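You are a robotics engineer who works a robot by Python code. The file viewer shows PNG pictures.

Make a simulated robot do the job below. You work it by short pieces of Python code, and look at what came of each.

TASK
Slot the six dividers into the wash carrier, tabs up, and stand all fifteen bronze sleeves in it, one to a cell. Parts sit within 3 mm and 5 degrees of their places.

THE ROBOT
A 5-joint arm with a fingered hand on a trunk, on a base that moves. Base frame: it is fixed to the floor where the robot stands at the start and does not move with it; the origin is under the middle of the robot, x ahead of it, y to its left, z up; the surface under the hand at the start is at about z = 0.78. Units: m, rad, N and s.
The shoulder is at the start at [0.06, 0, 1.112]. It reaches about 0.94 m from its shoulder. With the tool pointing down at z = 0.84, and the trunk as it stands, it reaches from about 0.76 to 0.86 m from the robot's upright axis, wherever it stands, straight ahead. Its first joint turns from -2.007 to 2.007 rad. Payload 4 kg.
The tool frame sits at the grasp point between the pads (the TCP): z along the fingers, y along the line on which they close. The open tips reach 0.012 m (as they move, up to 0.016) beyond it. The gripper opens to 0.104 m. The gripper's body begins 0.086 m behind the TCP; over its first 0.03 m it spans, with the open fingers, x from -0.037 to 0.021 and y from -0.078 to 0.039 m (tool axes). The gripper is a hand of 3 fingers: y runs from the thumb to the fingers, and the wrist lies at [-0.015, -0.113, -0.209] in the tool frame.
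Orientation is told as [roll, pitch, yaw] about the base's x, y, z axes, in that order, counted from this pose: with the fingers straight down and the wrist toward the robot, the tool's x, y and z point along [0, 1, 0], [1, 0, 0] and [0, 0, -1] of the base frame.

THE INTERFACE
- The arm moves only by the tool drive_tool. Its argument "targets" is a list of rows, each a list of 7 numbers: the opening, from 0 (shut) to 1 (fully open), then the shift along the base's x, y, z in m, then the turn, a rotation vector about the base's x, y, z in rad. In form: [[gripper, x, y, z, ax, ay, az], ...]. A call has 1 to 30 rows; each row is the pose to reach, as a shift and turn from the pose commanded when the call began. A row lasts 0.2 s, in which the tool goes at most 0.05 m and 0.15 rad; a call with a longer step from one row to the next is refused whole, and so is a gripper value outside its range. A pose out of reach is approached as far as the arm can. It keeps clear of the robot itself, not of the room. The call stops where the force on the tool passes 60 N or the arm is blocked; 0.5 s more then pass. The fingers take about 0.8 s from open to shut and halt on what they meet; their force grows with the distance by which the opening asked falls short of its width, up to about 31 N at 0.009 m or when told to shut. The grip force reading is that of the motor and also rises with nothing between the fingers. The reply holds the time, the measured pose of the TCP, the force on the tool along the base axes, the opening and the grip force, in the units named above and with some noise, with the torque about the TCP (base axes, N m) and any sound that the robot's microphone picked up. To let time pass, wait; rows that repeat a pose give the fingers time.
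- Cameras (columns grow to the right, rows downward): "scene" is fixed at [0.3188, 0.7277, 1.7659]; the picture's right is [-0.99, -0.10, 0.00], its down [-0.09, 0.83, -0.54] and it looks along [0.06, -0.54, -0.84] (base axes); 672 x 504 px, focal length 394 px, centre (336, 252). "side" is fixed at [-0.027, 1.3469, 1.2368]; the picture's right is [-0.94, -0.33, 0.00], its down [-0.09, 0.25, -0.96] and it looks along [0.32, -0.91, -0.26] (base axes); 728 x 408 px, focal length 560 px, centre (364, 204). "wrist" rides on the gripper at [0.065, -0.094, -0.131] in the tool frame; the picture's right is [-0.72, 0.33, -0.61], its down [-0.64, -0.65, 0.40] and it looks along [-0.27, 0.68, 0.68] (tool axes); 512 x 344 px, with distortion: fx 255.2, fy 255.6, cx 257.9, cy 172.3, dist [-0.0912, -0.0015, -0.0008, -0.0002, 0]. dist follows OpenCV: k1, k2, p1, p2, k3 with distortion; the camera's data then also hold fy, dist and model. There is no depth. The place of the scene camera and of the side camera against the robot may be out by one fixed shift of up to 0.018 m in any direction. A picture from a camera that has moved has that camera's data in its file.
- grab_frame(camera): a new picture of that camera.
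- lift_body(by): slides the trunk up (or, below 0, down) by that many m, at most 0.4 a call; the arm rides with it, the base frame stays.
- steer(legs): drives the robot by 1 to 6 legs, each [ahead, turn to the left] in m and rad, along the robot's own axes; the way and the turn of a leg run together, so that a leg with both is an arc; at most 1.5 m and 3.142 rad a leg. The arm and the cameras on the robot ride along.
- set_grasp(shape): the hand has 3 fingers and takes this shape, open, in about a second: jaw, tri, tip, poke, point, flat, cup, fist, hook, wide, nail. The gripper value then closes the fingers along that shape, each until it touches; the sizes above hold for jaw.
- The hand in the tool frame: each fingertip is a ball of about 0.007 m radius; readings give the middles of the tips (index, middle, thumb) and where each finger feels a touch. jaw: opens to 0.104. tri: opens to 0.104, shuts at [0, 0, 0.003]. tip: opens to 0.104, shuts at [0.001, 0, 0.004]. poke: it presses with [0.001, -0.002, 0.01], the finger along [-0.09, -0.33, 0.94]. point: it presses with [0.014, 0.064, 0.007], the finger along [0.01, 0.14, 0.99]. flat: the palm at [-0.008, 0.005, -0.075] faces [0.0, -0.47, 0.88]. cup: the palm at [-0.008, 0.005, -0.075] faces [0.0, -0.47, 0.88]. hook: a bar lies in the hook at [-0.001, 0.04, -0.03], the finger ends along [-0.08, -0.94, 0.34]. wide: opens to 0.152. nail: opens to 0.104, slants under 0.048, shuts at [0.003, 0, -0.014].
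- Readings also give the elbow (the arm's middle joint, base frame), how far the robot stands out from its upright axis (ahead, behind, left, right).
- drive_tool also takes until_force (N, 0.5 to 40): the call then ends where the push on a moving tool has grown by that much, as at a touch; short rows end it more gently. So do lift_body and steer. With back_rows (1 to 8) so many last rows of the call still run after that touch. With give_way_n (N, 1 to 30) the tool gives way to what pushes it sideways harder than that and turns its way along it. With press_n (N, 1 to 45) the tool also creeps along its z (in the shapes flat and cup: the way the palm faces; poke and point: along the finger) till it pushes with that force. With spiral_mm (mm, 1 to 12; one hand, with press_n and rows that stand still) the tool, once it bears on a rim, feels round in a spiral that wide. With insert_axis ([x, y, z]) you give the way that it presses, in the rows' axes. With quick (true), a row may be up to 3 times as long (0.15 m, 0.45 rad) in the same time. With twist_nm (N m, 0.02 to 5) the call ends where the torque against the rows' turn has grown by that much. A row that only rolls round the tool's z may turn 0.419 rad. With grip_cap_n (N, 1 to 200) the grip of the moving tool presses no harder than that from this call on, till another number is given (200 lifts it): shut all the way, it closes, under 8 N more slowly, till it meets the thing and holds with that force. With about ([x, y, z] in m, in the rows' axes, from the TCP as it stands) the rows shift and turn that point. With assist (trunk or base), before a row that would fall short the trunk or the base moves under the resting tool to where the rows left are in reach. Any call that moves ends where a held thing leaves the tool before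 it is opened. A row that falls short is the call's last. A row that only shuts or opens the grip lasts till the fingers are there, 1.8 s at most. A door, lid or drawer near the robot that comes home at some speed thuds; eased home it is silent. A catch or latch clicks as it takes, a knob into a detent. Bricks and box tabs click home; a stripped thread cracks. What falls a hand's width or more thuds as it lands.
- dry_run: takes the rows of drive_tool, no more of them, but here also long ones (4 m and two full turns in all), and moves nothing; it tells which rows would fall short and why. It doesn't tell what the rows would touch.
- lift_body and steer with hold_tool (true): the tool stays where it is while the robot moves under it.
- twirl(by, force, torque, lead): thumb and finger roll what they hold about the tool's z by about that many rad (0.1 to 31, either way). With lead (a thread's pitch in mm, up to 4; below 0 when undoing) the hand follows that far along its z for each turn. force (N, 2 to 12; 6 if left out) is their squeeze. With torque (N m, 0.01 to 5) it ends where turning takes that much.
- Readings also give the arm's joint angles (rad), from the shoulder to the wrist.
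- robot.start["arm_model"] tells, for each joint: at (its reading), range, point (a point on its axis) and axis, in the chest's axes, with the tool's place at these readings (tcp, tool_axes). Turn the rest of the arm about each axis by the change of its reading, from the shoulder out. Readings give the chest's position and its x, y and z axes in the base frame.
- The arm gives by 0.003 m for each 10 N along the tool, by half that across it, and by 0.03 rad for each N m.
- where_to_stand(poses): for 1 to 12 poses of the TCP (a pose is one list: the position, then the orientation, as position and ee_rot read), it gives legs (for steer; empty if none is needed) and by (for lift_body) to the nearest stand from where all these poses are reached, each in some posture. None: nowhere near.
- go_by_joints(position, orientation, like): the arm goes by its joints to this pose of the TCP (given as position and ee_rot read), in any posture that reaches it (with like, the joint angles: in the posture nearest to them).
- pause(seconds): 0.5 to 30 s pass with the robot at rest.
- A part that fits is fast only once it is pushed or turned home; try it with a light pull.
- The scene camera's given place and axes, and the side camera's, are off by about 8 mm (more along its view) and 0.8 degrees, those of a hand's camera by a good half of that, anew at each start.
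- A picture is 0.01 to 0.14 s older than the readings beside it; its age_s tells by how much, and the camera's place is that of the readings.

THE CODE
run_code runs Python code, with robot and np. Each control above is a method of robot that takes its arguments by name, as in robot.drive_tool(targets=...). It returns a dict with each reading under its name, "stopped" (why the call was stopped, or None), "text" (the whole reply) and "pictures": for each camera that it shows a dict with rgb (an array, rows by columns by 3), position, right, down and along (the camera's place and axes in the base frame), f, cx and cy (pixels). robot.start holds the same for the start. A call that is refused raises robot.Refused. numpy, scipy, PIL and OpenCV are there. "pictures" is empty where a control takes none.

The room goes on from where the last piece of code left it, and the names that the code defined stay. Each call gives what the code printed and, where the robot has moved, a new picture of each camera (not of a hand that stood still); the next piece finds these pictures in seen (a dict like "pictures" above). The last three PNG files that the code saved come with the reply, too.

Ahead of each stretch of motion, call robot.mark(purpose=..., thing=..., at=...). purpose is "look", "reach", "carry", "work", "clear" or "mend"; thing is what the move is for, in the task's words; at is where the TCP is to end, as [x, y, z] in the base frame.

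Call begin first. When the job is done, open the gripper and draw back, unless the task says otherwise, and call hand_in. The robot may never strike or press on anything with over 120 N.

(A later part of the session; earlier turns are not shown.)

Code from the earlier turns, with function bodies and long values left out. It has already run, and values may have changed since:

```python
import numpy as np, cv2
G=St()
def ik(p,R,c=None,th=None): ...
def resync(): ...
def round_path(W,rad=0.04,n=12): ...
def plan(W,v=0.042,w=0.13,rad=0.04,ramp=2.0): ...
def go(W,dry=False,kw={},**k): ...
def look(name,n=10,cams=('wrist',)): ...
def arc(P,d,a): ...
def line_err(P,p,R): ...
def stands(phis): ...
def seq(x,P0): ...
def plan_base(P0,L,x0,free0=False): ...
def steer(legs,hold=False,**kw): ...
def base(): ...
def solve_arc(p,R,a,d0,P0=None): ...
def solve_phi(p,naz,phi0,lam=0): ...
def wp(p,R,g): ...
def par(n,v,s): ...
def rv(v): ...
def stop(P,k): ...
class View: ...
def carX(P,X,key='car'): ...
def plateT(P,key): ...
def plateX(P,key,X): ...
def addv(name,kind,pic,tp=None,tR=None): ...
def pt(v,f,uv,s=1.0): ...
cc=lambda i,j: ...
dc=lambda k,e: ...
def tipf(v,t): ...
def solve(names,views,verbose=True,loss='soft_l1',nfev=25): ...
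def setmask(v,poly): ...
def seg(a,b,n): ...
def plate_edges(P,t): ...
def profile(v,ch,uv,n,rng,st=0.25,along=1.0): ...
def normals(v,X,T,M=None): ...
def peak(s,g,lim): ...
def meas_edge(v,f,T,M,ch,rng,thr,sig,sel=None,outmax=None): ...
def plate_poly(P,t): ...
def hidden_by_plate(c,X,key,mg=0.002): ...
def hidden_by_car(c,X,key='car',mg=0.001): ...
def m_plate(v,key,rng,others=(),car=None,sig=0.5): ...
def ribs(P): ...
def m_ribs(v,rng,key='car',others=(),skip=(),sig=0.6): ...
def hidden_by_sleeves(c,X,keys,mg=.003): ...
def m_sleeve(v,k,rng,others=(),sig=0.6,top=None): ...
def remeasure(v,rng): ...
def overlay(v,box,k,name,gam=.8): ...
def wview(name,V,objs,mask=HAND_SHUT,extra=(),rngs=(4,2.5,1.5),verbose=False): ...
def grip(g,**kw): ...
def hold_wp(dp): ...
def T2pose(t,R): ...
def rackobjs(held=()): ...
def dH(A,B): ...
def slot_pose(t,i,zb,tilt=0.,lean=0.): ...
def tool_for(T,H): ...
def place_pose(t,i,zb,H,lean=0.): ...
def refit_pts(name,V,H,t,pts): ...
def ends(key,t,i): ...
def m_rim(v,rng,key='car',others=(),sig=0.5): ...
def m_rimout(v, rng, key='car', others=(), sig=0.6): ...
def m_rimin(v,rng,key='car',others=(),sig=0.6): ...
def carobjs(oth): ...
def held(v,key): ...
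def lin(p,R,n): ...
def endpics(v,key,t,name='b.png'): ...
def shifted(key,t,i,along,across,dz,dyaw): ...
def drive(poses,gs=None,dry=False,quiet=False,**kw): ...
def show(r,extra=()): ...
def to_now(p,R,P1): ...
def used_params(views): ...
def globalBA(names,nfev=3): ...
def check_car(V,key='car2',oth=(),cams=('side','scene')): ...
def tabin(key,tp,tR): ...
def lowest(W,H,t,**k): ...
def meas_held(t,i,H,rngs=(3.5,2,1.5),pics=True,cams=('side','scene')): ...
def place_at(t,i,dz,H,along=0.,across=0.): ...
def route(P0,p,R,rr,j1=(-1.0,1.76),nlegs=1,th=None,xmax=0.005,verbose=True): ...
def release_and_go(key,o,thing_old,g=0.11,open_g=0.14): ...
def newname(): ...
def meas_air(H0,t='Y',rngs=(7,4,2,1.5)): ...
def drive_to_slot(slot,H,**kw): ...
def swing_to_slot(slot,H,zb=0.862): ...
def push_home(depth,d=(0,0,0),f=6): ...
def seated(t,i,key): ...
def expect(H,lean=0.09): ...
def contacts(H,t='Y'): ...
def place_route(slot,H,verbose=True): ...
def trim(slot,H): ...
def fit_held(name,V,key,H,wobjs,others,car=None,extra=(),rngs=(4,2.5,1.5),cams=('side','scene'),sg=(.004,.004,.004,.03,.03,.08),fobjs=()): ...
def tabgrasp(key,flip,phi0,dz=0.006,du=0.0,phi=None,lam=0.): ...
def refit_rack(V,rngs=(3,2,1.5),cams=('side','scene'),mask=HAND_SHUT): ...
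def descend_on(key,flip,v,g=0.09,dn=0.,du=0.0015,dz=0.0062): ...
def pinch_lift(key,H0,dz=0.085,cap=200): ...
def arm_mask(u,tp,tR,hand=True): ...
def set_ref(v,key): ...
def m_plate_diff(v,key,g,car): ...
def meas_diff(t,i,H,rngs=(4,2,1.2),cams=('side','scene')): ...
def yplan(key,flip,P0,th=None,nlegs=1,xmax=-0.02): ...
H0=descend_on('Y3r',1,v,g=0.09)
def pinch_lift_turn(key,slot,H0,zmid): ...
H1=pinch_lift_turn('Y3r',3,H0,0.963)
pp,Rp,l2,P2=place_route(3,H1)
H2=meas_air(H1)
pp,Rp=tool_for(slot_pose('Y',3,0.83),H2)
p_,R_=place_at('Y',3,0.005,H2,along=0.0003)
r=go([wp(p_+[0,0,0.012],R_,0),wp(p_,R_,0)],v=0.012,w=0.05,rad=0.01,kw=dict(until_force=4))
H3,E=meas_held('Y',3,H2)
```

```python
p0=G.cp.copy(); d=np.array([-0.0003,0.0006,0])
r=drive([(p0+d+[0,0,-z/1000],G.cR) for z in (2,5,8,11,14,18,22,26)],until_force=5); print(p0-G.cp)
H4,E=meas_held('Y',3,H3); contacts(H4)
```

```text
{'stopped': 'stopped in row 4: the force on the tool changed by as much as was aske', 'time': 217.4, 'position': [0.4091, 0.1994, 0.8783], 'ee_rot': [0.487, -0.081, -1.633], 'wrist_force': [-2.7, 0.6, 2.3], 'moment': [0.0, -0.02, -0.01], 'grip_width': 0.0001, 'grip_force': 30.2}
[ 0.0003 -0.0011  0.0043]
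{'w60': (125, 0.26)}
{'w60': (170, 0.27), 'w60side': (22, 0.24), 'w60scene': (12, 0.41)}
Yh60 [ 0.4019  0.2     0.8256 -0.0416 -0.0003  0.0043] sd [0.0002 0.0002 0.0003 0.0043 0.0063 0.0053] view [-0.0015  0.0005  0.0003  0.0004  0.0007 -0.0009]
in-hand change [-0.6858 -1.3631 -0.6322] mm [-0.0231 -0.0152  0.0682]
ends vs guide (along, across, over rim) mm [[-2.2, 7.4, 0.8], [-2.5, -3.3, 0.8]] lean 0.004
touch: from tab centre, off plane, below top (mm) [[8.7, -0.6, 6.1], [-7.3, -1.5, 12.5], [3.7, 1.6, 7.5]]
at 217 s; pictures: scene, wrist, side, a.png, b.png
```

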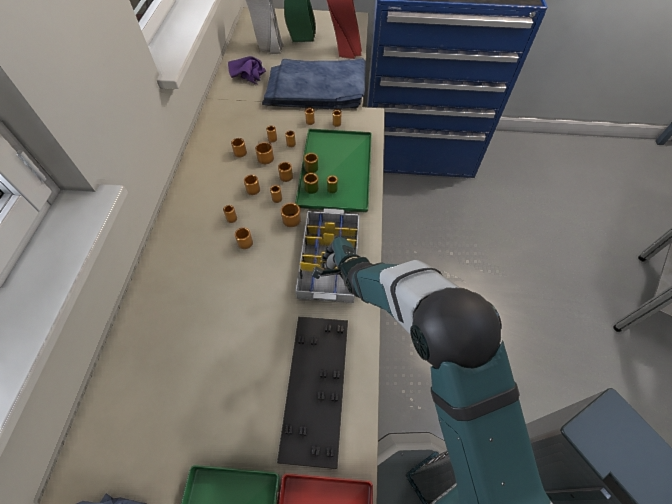

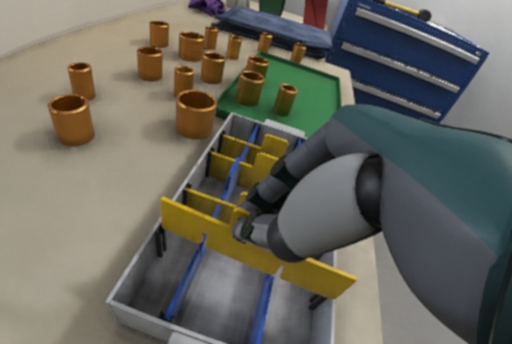

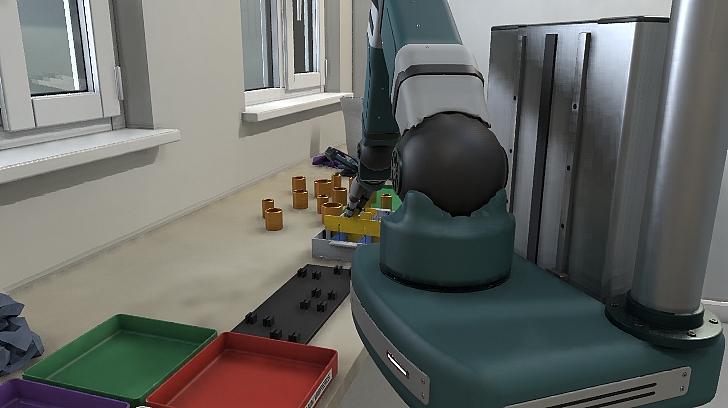

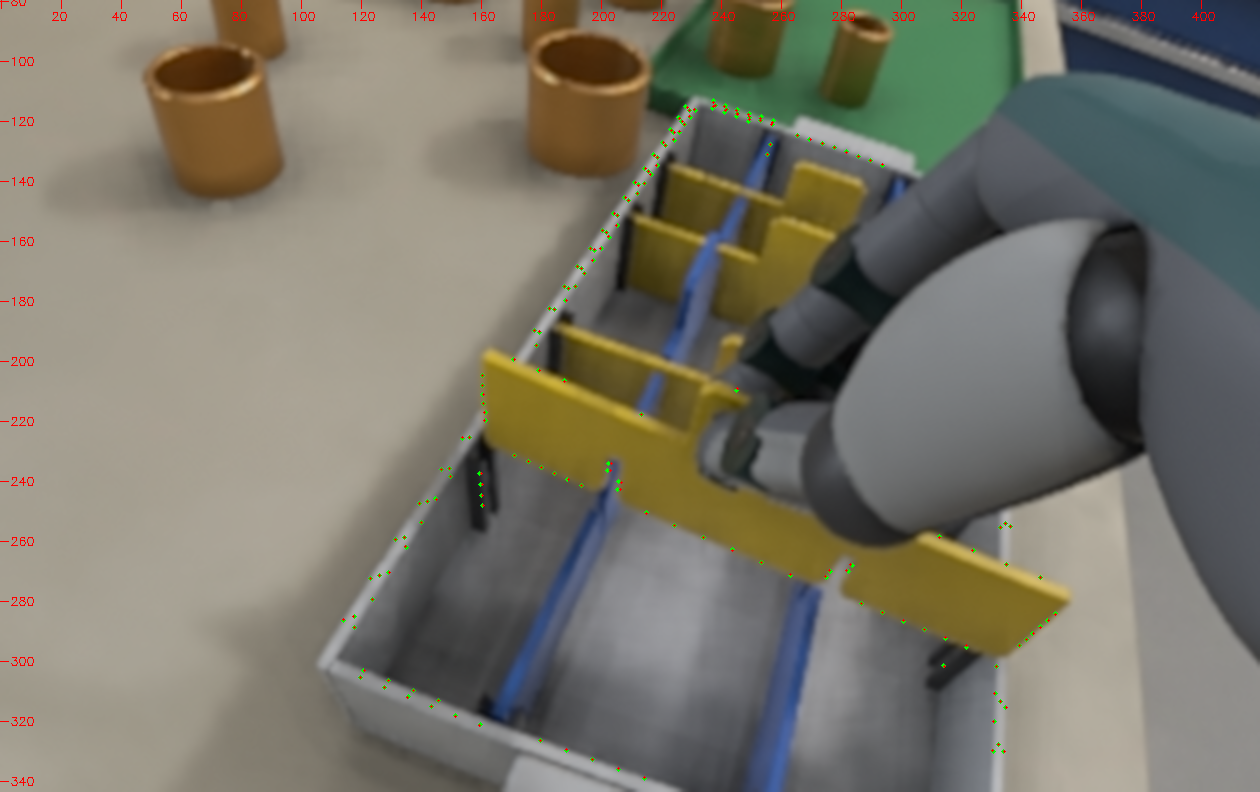

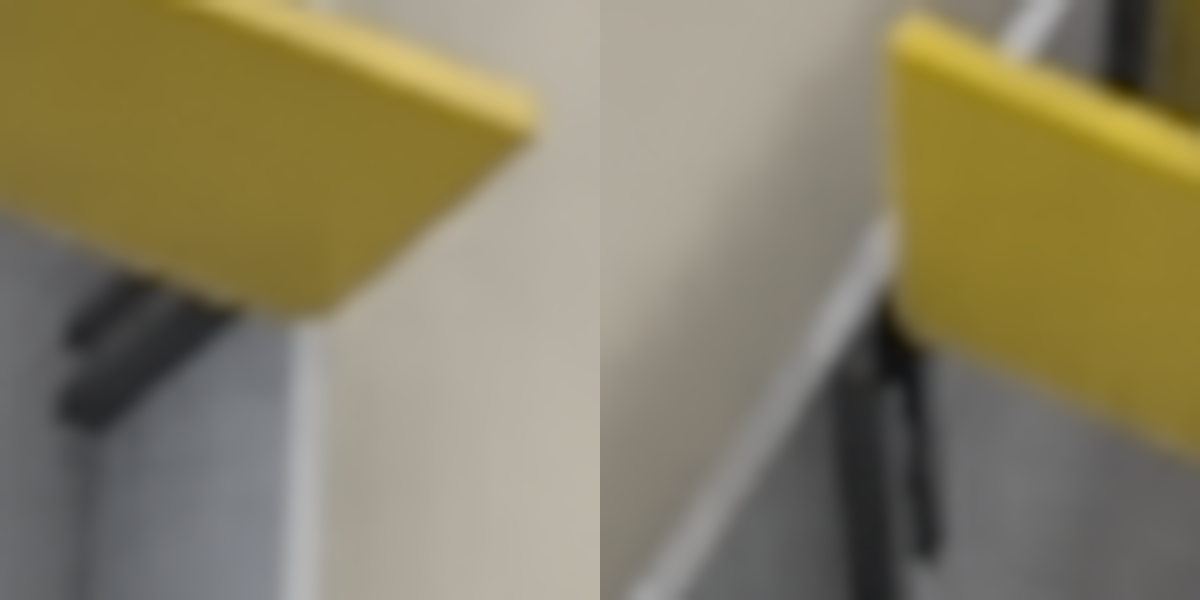

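```python
robot.mark(purpose='mend',thing='yellow divider',at=[0.4116,0.1975,0.882])
p_,R_=shifted(G.key,'Y',3,0.002,-0.0022,0.0045,0.04); print(p_-G.cp)
r=drive([(G.cp+[0,0,0.003],G.cR)]+[(p_,R_)]*1)
H5,E=meas_held('Y',3,H4); contacts(H5); print(r['fingertips'])
```

```text
tilt change 0.0419
[ 0.0042 -0.0017  0.0041]
{'stopped': None, 'time': 218.3, 'position': [0.4154, 0.1978, 0.8809], 'ee_rot': [0.445, -0.082, -1.589], 'wrist_force': [-0.3, 0.3, 0.2], 'moment': [-0.01, 0.0, 0.0], 'grip_width': 0.0001, 'grip_force': 31.6}
{'w61': (122, 0.26)}
{'w61': (169, 0.25), 'w61side': (22, 0.28), 'w61scene': (11, 0.43)}
Yh61 [ 0.4046  0.1994  0.8292 -0.0308  0.0391  0.0264] sd [0.0002 0.0002 0.0003 0.0044 0.0067 0.0054] view [-0.0008 -0.0006  0.0013  0.0002  0.0009 -0.0009]
in-hand change [-0.0602 -1.4115  0.2007] mm [ 0.0051 -0.0002  0.0351]
ends vs guide (along, across, over rim) mm [[0.5, 5.9, 7.3], [0.1, -3.1, 1.5]] lean 0.026
touch: from tab centre, off plane, below top (mm) [[8.5, -0.7, 5.6], [-7.5, -1.1, 12.3], [3.2, 1.3, 7.5]]
[[0.0044, 0.0034, 0.0044], [-0.0128, 0.0048, 0.0019], [-0.0007, -0.0076, 0.0029]]
at 218 s; pictures: scene, wrist, side, a.png, b.png
```

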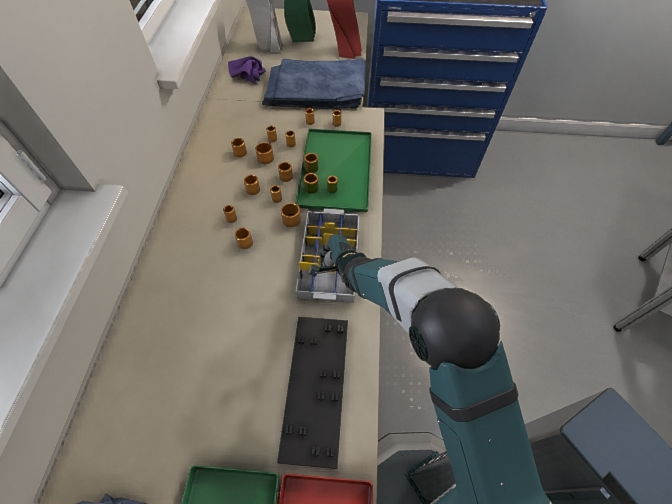

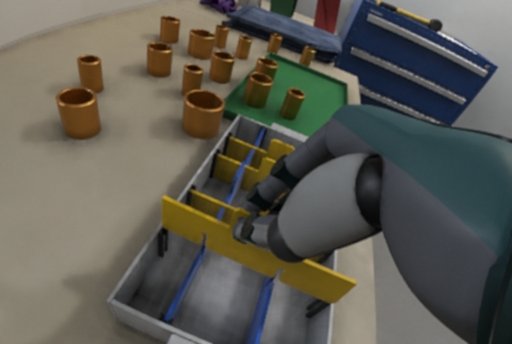

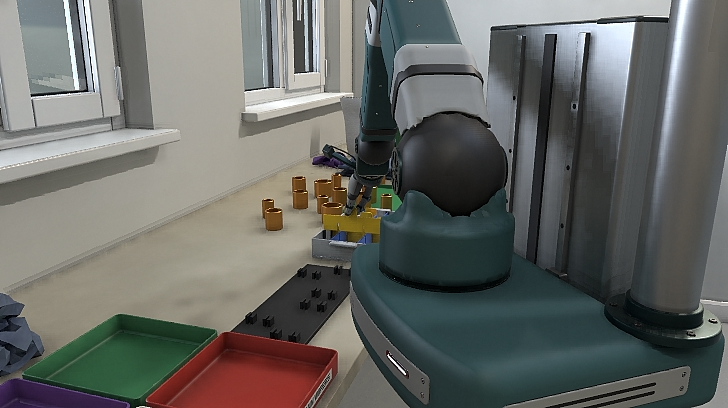

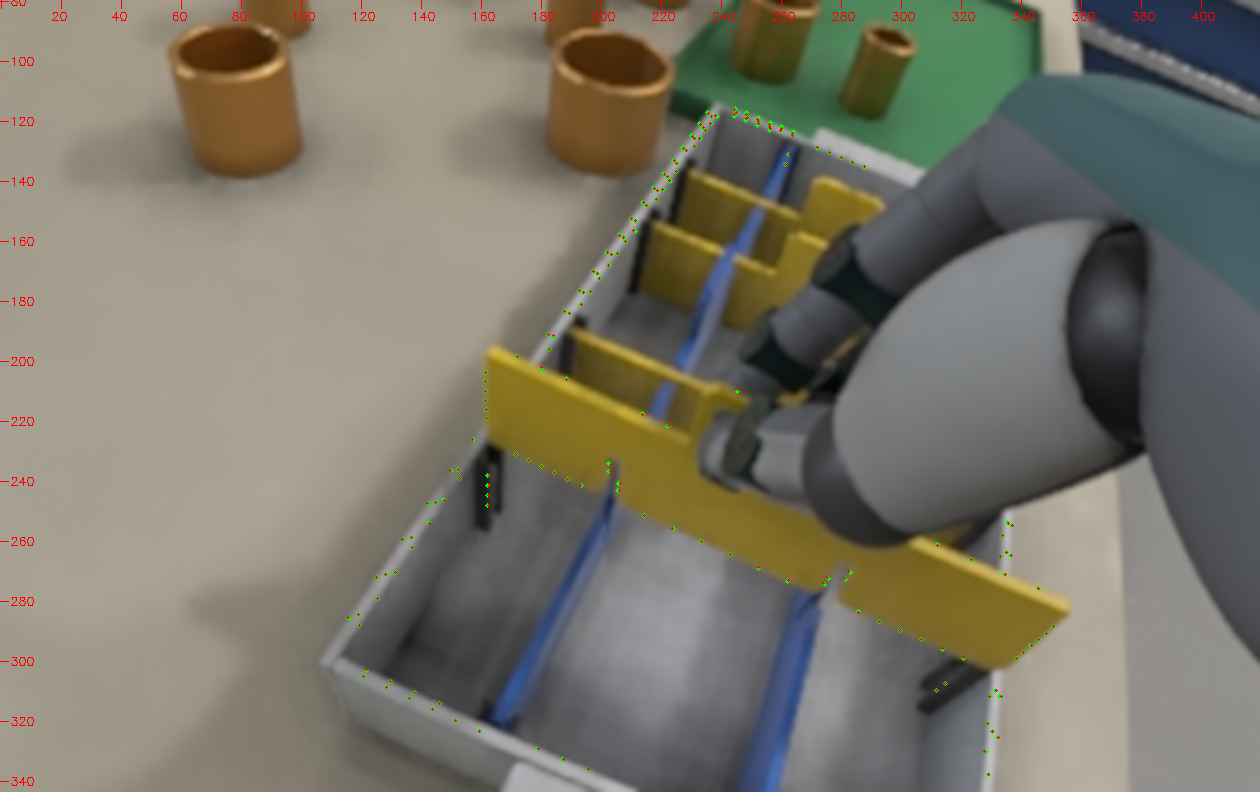

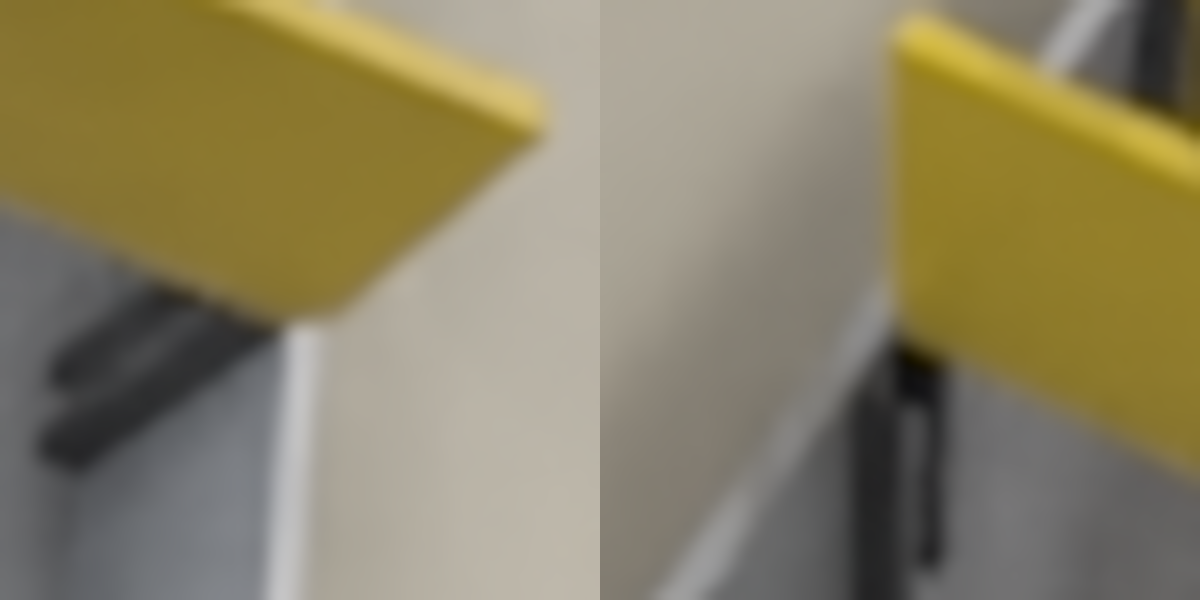

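```python
p_,R_=shifted(G.key,'Y',3,-0.0002,0.0012,0.0008,0.02); print(p_-G.cp)
r=drive([(p_,R_)]*1)
H6,E=meas_held('Y',3,H5); contacts(H6); print(r['fingertips'])
```

```text
tilt change 0.0206
[0.0009 0.0014 0.0006]
{'stopped': None, 'time': 218.8, 'position': [0.4155, 0.198, 0.8824], 'ee_rot': [0.429, -0.082, -1.571], 'wrist_force': [-0.4, 0.9, 0.1], 'moment': [-0.01, 0.0, -0.01], 'grip_width': 0.0001, 'grip_force': 31.2}
{'w62': (118, 0.24)}
{'w62': (168, 0.26), 'w62side': (21, 0.28), 'w62scene': (11, 0.28)}
Yh62 [ 0.4063  0.1997  0.8299 -0.0046  0.0511  0.0155] sd [0.0002 0.0002 0.0003 0.0036 0.0054 0.0052] view [-0.0005  0.0011 -0.0008  0.0013  0.0003 -0.0031]
in-hand change [1.5069 0.5005 0.2651] mm [-0.0027  0.0067 -0.0136]
ends vs guide (along, across, over rim) mm [[2.1, 4.2, 8.9], [1.8, -1.0, 1.4]] lean 0.016
touch: from tab centre, off plane, below top (mm) [[7.6, -1.1, 6.2], [-5.6, -0.6, 10.4], [2.9, 1.7, 7.9]]
[[0.0044, 0.0034, 0.0044], [-0.0094, 0.0047, 0.0015], [0.0012, -0.0068, 0.0029]]
at 219 s; pictures: scene, wrist, side, a.png, b.png
```

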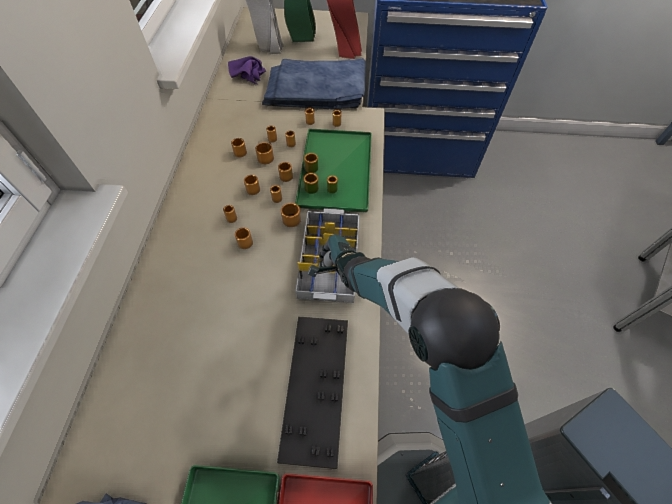

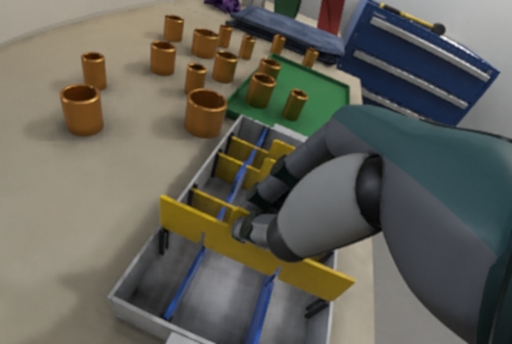

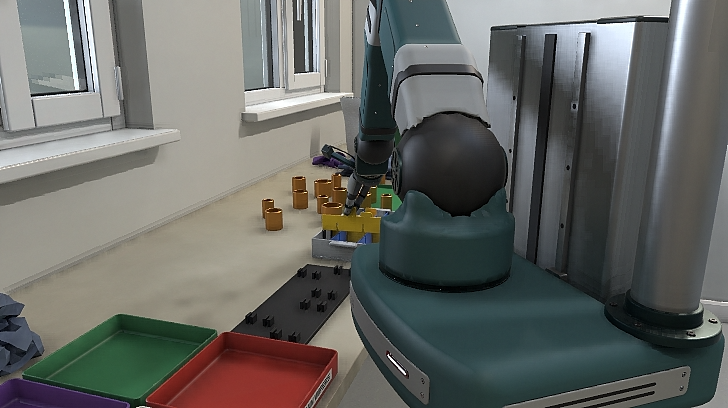

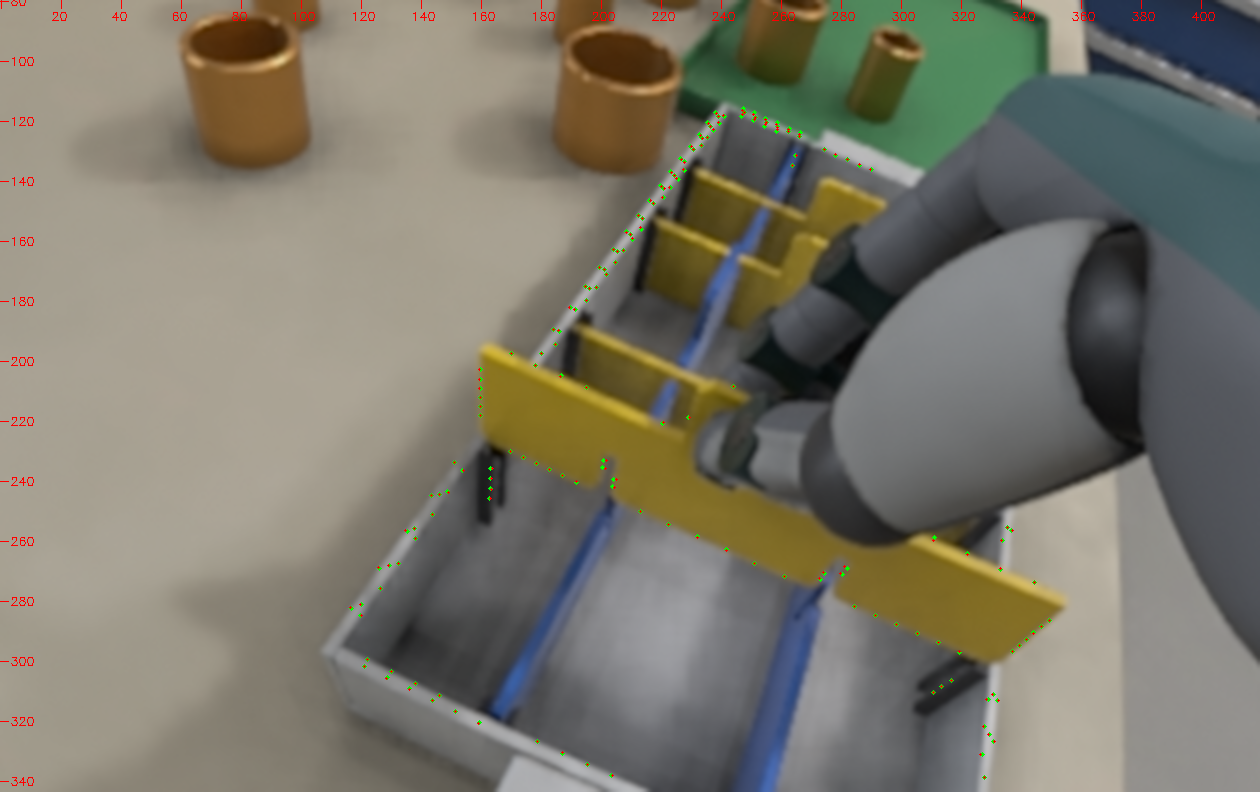

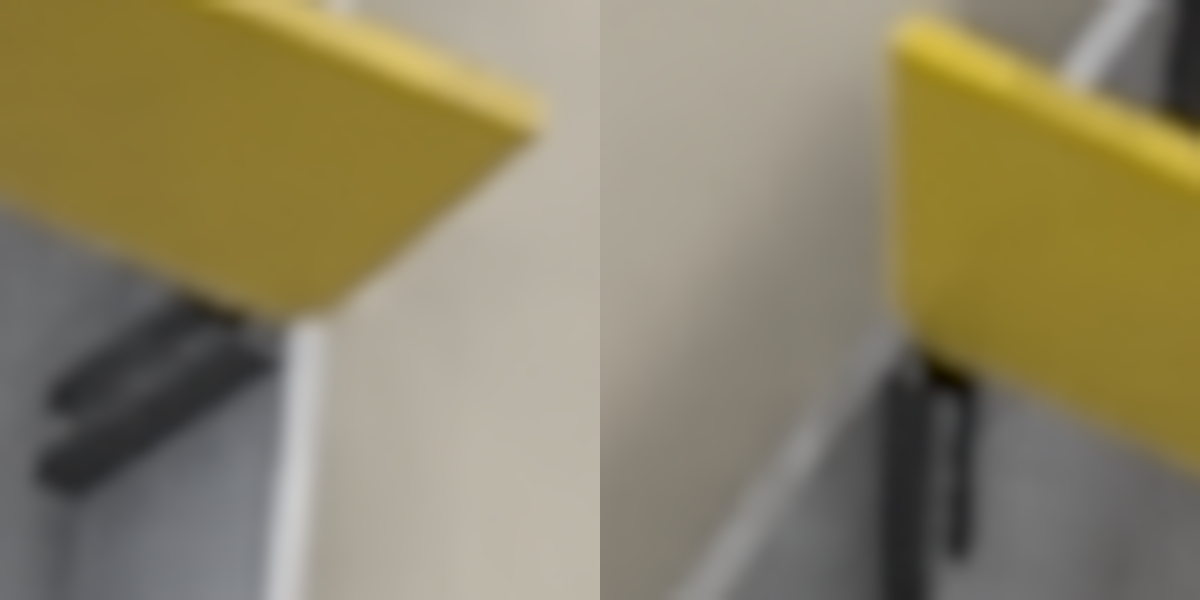

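```python
p0=G.cp.copy()
r=drive([(p0+np.array(d)/1000,G.cR) for d in [(-1.6,0.4,-0.5),(-1.9,0.5,-3),(-1.9,0.5,-6.5)]],until_force=4); print(p0-G.cp)
H7,E=meas_held('Y',3,H6); contacts(H7); print(r['fingertips'])
```

```text
{'stopped': None, 'time': 219.8, 'position': [0.4133, 0.1999, 0.8756], 'ee_rot': [0.429, -0.082, -1.571], 'wrist_force': [-0.6, -0.2, -1.0], 'moment': [-0.05, 0.01, -0.05], 'grip_width': 0.0001, 'grip_force': 31.1}
[ 0.0019 -0.0005  0.0065]
{'w63': (124, 0.25)}
{'w63': (175, 0.23), 'w63side': (24, 0.48), 'w63scene': (11, 0.25)}
Yh63 [ 0.4046  0.2007  0.824  -0.0123  0.0508  0.0092] sd [0.0001 0.0002 0.0003 0.0033 0.005  0.0051] view [ 0.0004 -0.0006  0.001  -0.0004  0.0002 -0.0008]
in-hand change [-0.1868  0.435   0.2254] mm [-0.0102 -0.0002  0.0051]
ends vs guide (along, across, over rim) mm [[0.5, 5.8, 2.9], [0.2, -0.5, -4.6]] lean 0.009
touch: from tab centre, off plane, below top (mm) [[6.7, -1.4, 6.5], [-7.1, -1.1, 11.5], [2.0, 2.1, 7.5]]
[[0.0044, 0.0034, 0.0044], [-0.0102, 0.0054, 0.0022], [0.0012, -0.0068, 0.0029]]
at 220 s; pictures: scene, wrist, side, a.png, b.png
```

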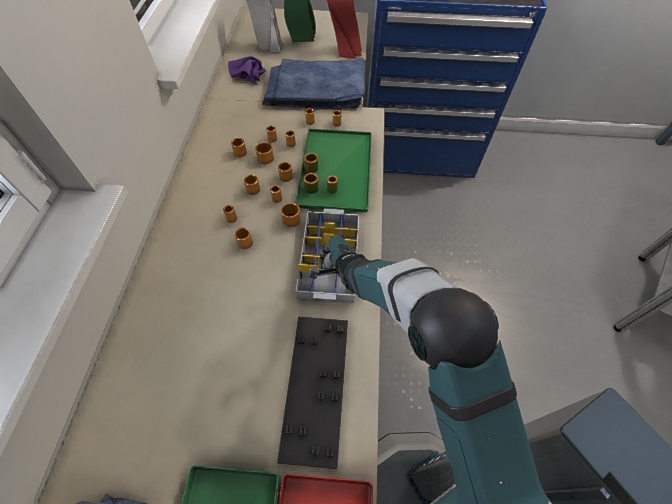

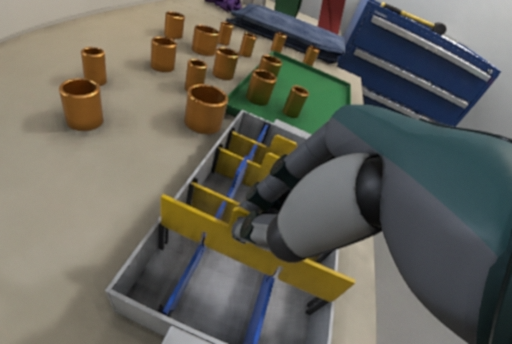

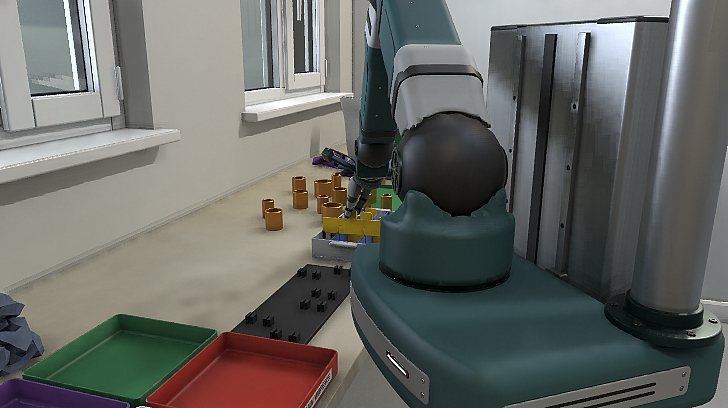

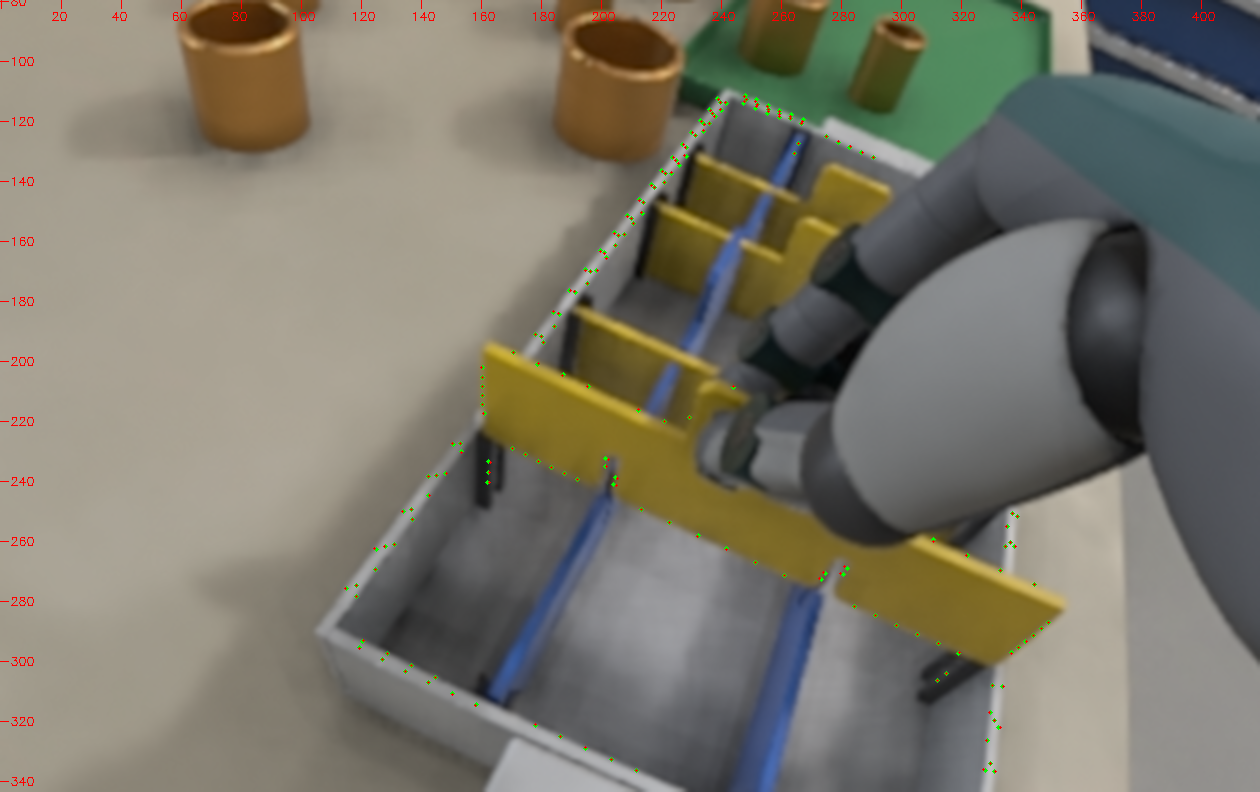

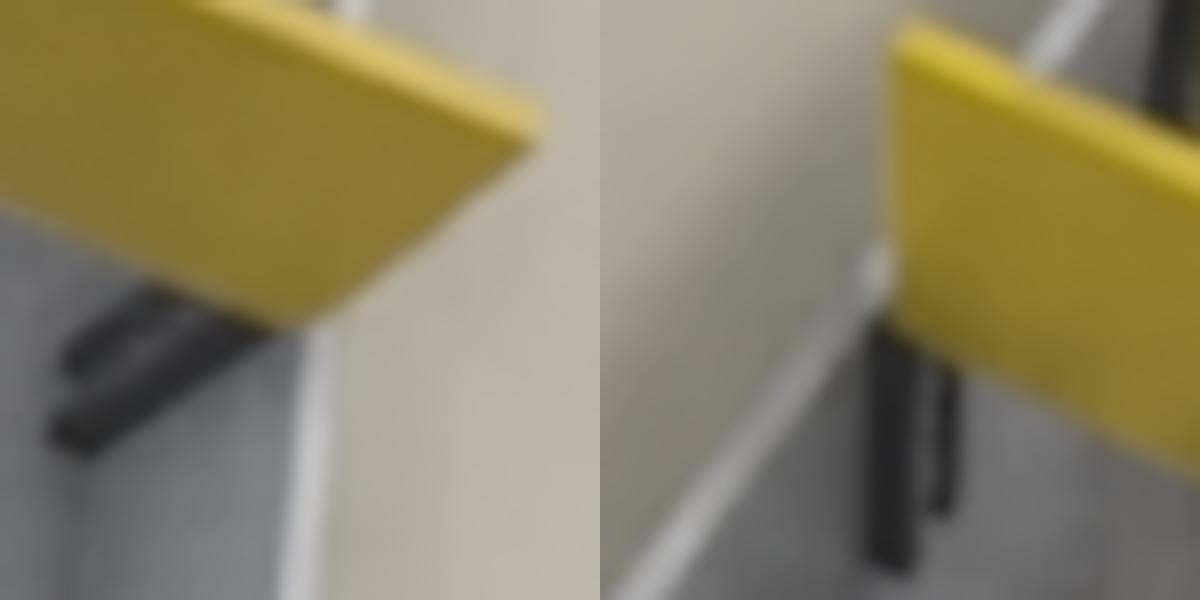

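```python
p_,R_=shifted(G.key,'Y',3,-0.0005,-0.0033,-0.0012,0.022); print(p_-G.cp)
r=drive(lin(p_,R_,2),until_force=5)
H8,E=meas_held('Y',3,H7); contacts(H8); print(r['fingertips'])
```

```text
tilt change 0.0258
[ 0.0009 -0.003  -0.0015]
{'stopped': None, 'time': 220.6, 'position': [0.4146, 0.1969, 0.8737], 'ee_rot': [0.399, -0.086, -1.543], 'wrist_force': [-1.2, 0.4, -0.7], 'moment': [-0.02, 0.02, 0.07], 'grip_width': 0.0001, 'grip_force': 30.5}
{'w64': (121, 0.23)}
{'w64': (170, 0.22), 'w64side': (24, 0.22), 'w64scene': (10, 0.31)}
Yh64 [0.4043 0.1973 0.8221 0.0246 0.0753 0.0173] sd [0.0001 0.0002 0.0002 0.0033 0.0048 0.0051] view [ 0.0003  0.0003  0.0012 -0.0004 -0.     -0.0013]
in-hand change [ 0.1267 -0.4422  0.0331] mm [ 0.0156  0.004  -0.0052]
ends vs guide (along, across, over rim) mm [[0.1, -0.4, 2.9], [-0.3, -1.2, -8.3]] lean 0.017
touch: from tab centre, off plane, below top (mm) [[7.4, -0.5, 6.5], [-7.1, -1.0, 12.1], [2.3, 1.8, 8.4]]
[[0.0044, 0.0034, 0.0044], [-0.0105, 0.0054, 0.0036], [0.0012, -0.0068, 0.0029]]
at 221 s; pictures: scene, wrist, side, a.png, b.png
```

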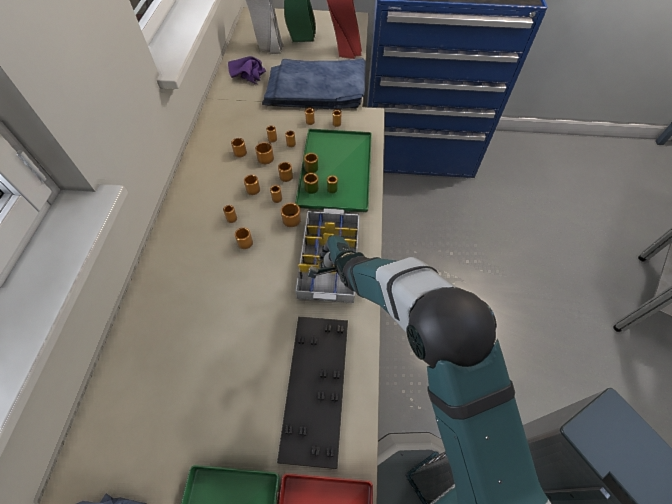

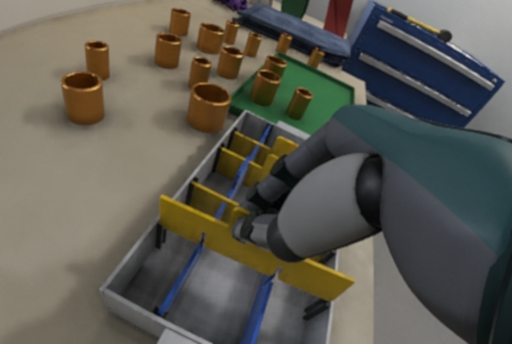

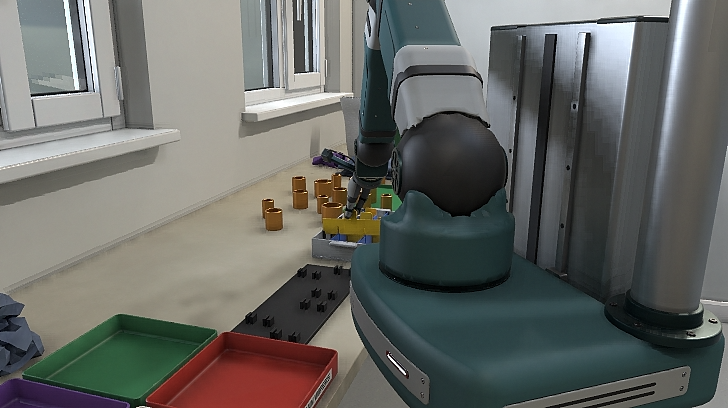

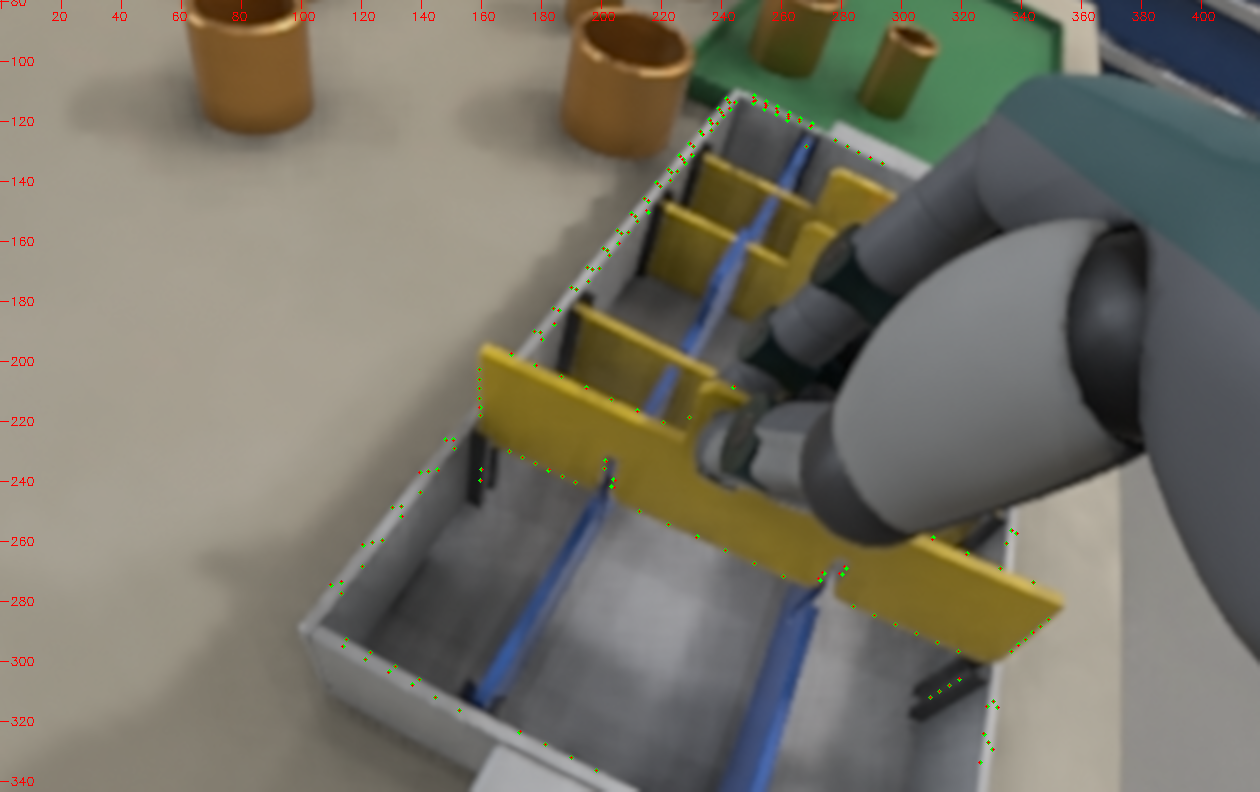

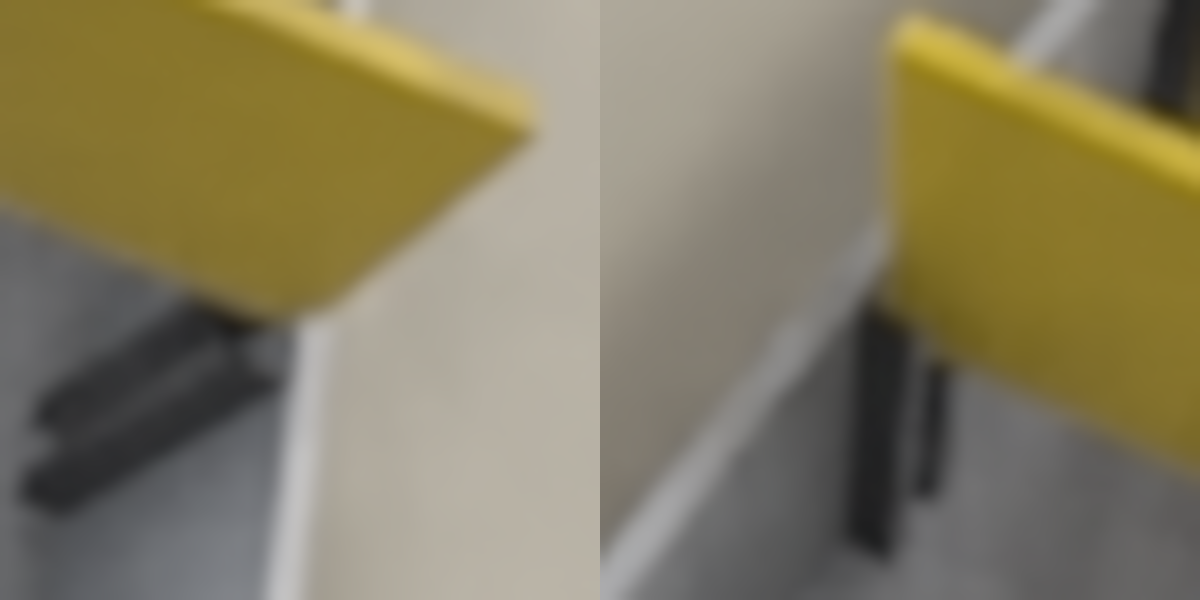

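```python
robot.mark(purpose='carry',thing='yellow divider',at=[0.411,0.197,0.837])
p0=G.cp.copy()
r=drive([(p0+np.array(d)/1000,G.cR) for d in [(-0.1,-0.1,-3),(-0.3,-0.1,-6),(-0.5,-0.1,-9.5)]],until_force=5); print(p0-G.cp)
H9,E=meas_held('Y',3,H8); contacts(H9); print(r['fingertips'])
```

```text
{'stopped': 'stopped in row 3: the force on the tool changed by as much as was aske', 'time': 222.1, 'position': [0.4151, 0.197, 0.865], 'ee_rot': [0.399, -0.085, -1.543], 'wrist_force': [-3.2, 0.8, 1.5], 'moment': [0.03, 0.05, -0.01], 'grip_width': 0.0001, 'grip_force': 31.0}
[-0.0006  0.0003  0.0099]
{'w65': (123, 0.27)}
{'w65': (172, 0.29), 'w65side': (23, 0.4), 'w65scene': (9, 0.14)}
Yh65 [0.4038 0.1972 0.8136 0.0285 0.0897 0.0241] sd [0.0001 0.0002 0.0003 0.0029 0.0044 0.0057] view [-0.      0.0002  0.0012  0.0009 -0.0001 -0.0014]
in-hand change [-0.989  -0.0322 -0.5783] mm [ 0.0067 -0.0158 -0.0022]
ends vs guide (along, across, over rim) mm [[-0.3, -0.7, -4.6], [-0.9, -0.9, -17.9]] lean 0.024
touch: from tab centre, off plane, below top (mm) [[7.3, -0.8, 5.3], [-6.5, -0.2, 11.1], [2.8, 2.3, 7.8]]
[[0.0044, 0.0034, 0.0044], [-0.0101, 0.0048, 0.0016], [-0.0001, -0.0068, 0.0034]]
at 222 s; pictures: scene, wrist, side, a.png, b.png
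```

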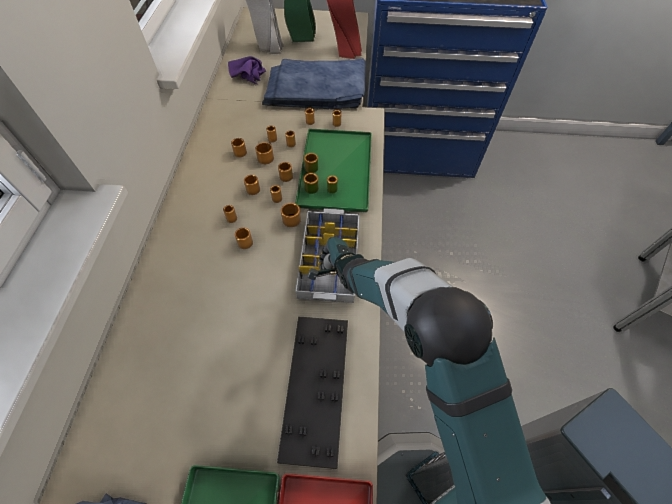

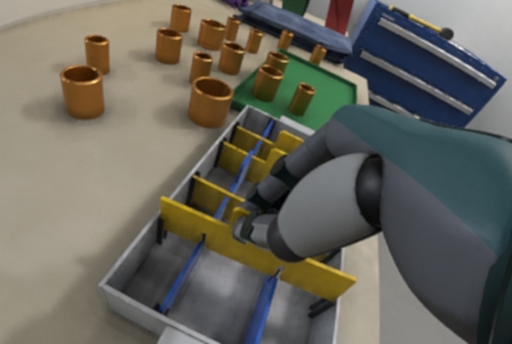

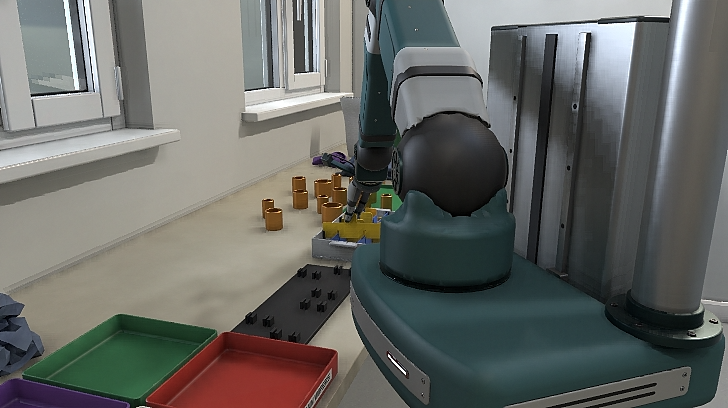

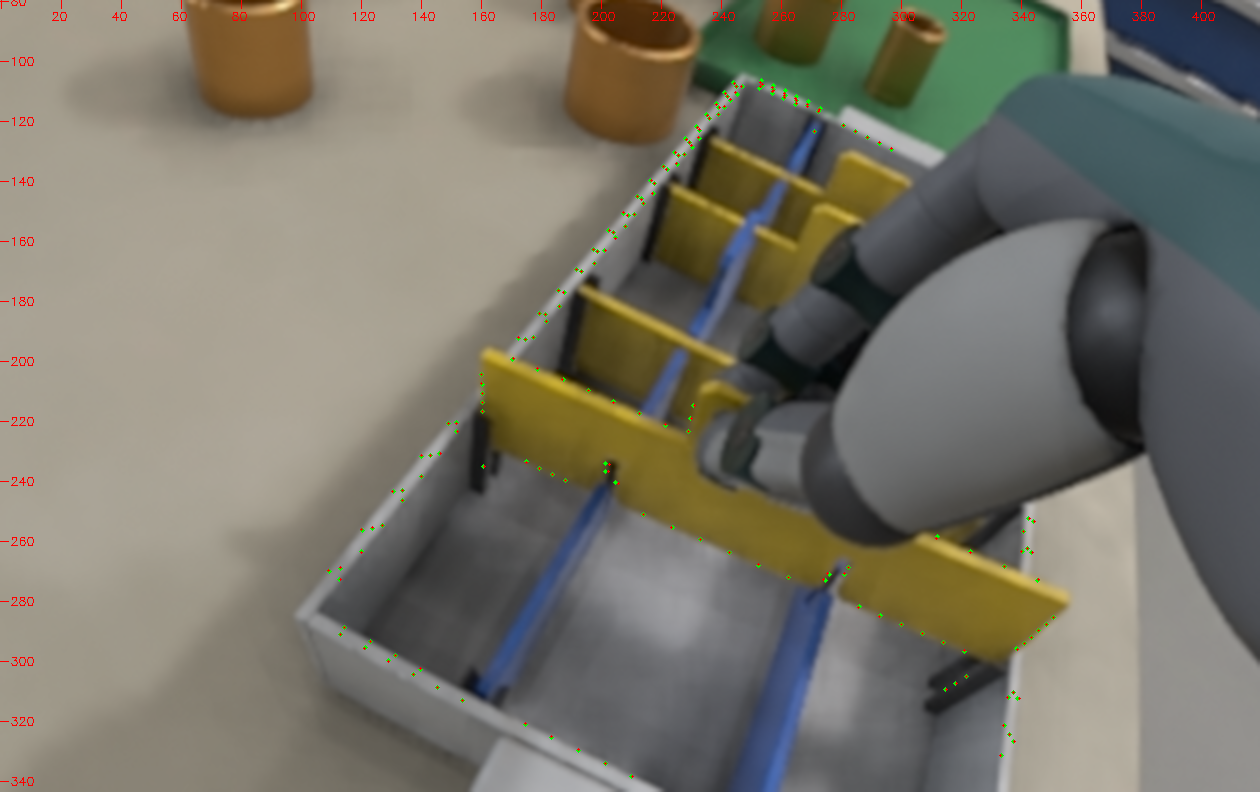

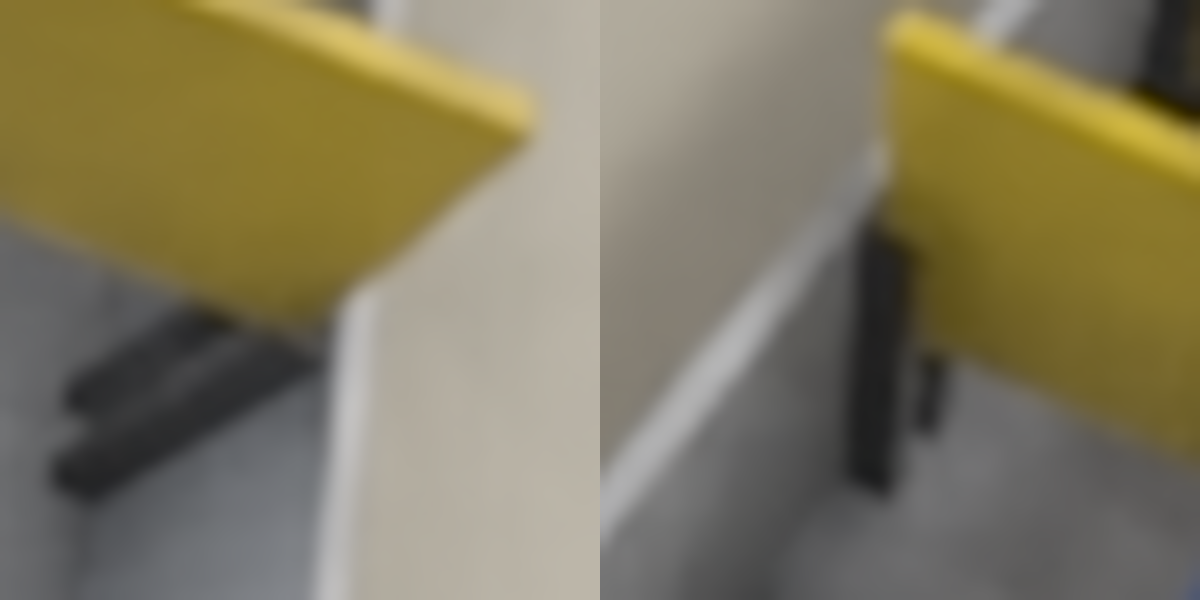

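```python
p0=G.cp.copy()
r=drive([(p0+np.array(d)/1000,G.cR) for d in [(-1.2,0.2,-1.5),(-2.0,0.4,-4),(-2.8,0.5,-7),(-3.4,0.5,-10)]],until_force=7); print(p0-G.cp)
H10,E=meas_held('Y',3,H9); contacts(H10); print(r['fingertips'])
```

```text
{'stopped': None, 'time': 224.1, 'position': [0.4133, 0.1971, 0.8551], 'ee_rot': [0.399, -0.087, -1.546], 'wrist_force': [3.3, 0.3, 1.4], 'moment': [0.02, -0.07, 0.0], 'grip_width': 0.0001, 'grip_force': 31.3}
[ 0.0034 -0.0005  0.01  ]
{'w66': (130, 0.25)}
{'w66': (152, 0.26), 'w66side': (16, 1.23), 'w66scene': (11, 1.01)}
Yh66 [0.4036 0.1975 0.8029 0.0267 0.0489 0.0217] sd [0.0002 0.0003 0.0004 0.0038 0.0054 0.0076] view [-0.0002  0.0011  0.0009  0.0015  0.0005 -0.0009]
in-hand change [1.75   0.0046 1.3118] mm [-0.0015  0.0413  0.0022]
ends vs guide (along, across, over rim) mm [[-0.7, -0.3, -18.3], [-0.8, -0.7, -25.6]] lean 0.022
touch: from tab centre, off plane, below top (mm) [[9.0, -0.6, 6.1], [-9.1, -0.4, 12.1], [2.2, 2.0, 7.3]]
[[0.0061, 0.004, 0.0044], [-0.0118, 0.005, 0.0026], [-0.0001, -0.0068, 0.0034]]
at 224 s; pictures: scene, wrist, side, a.png, b.png
```

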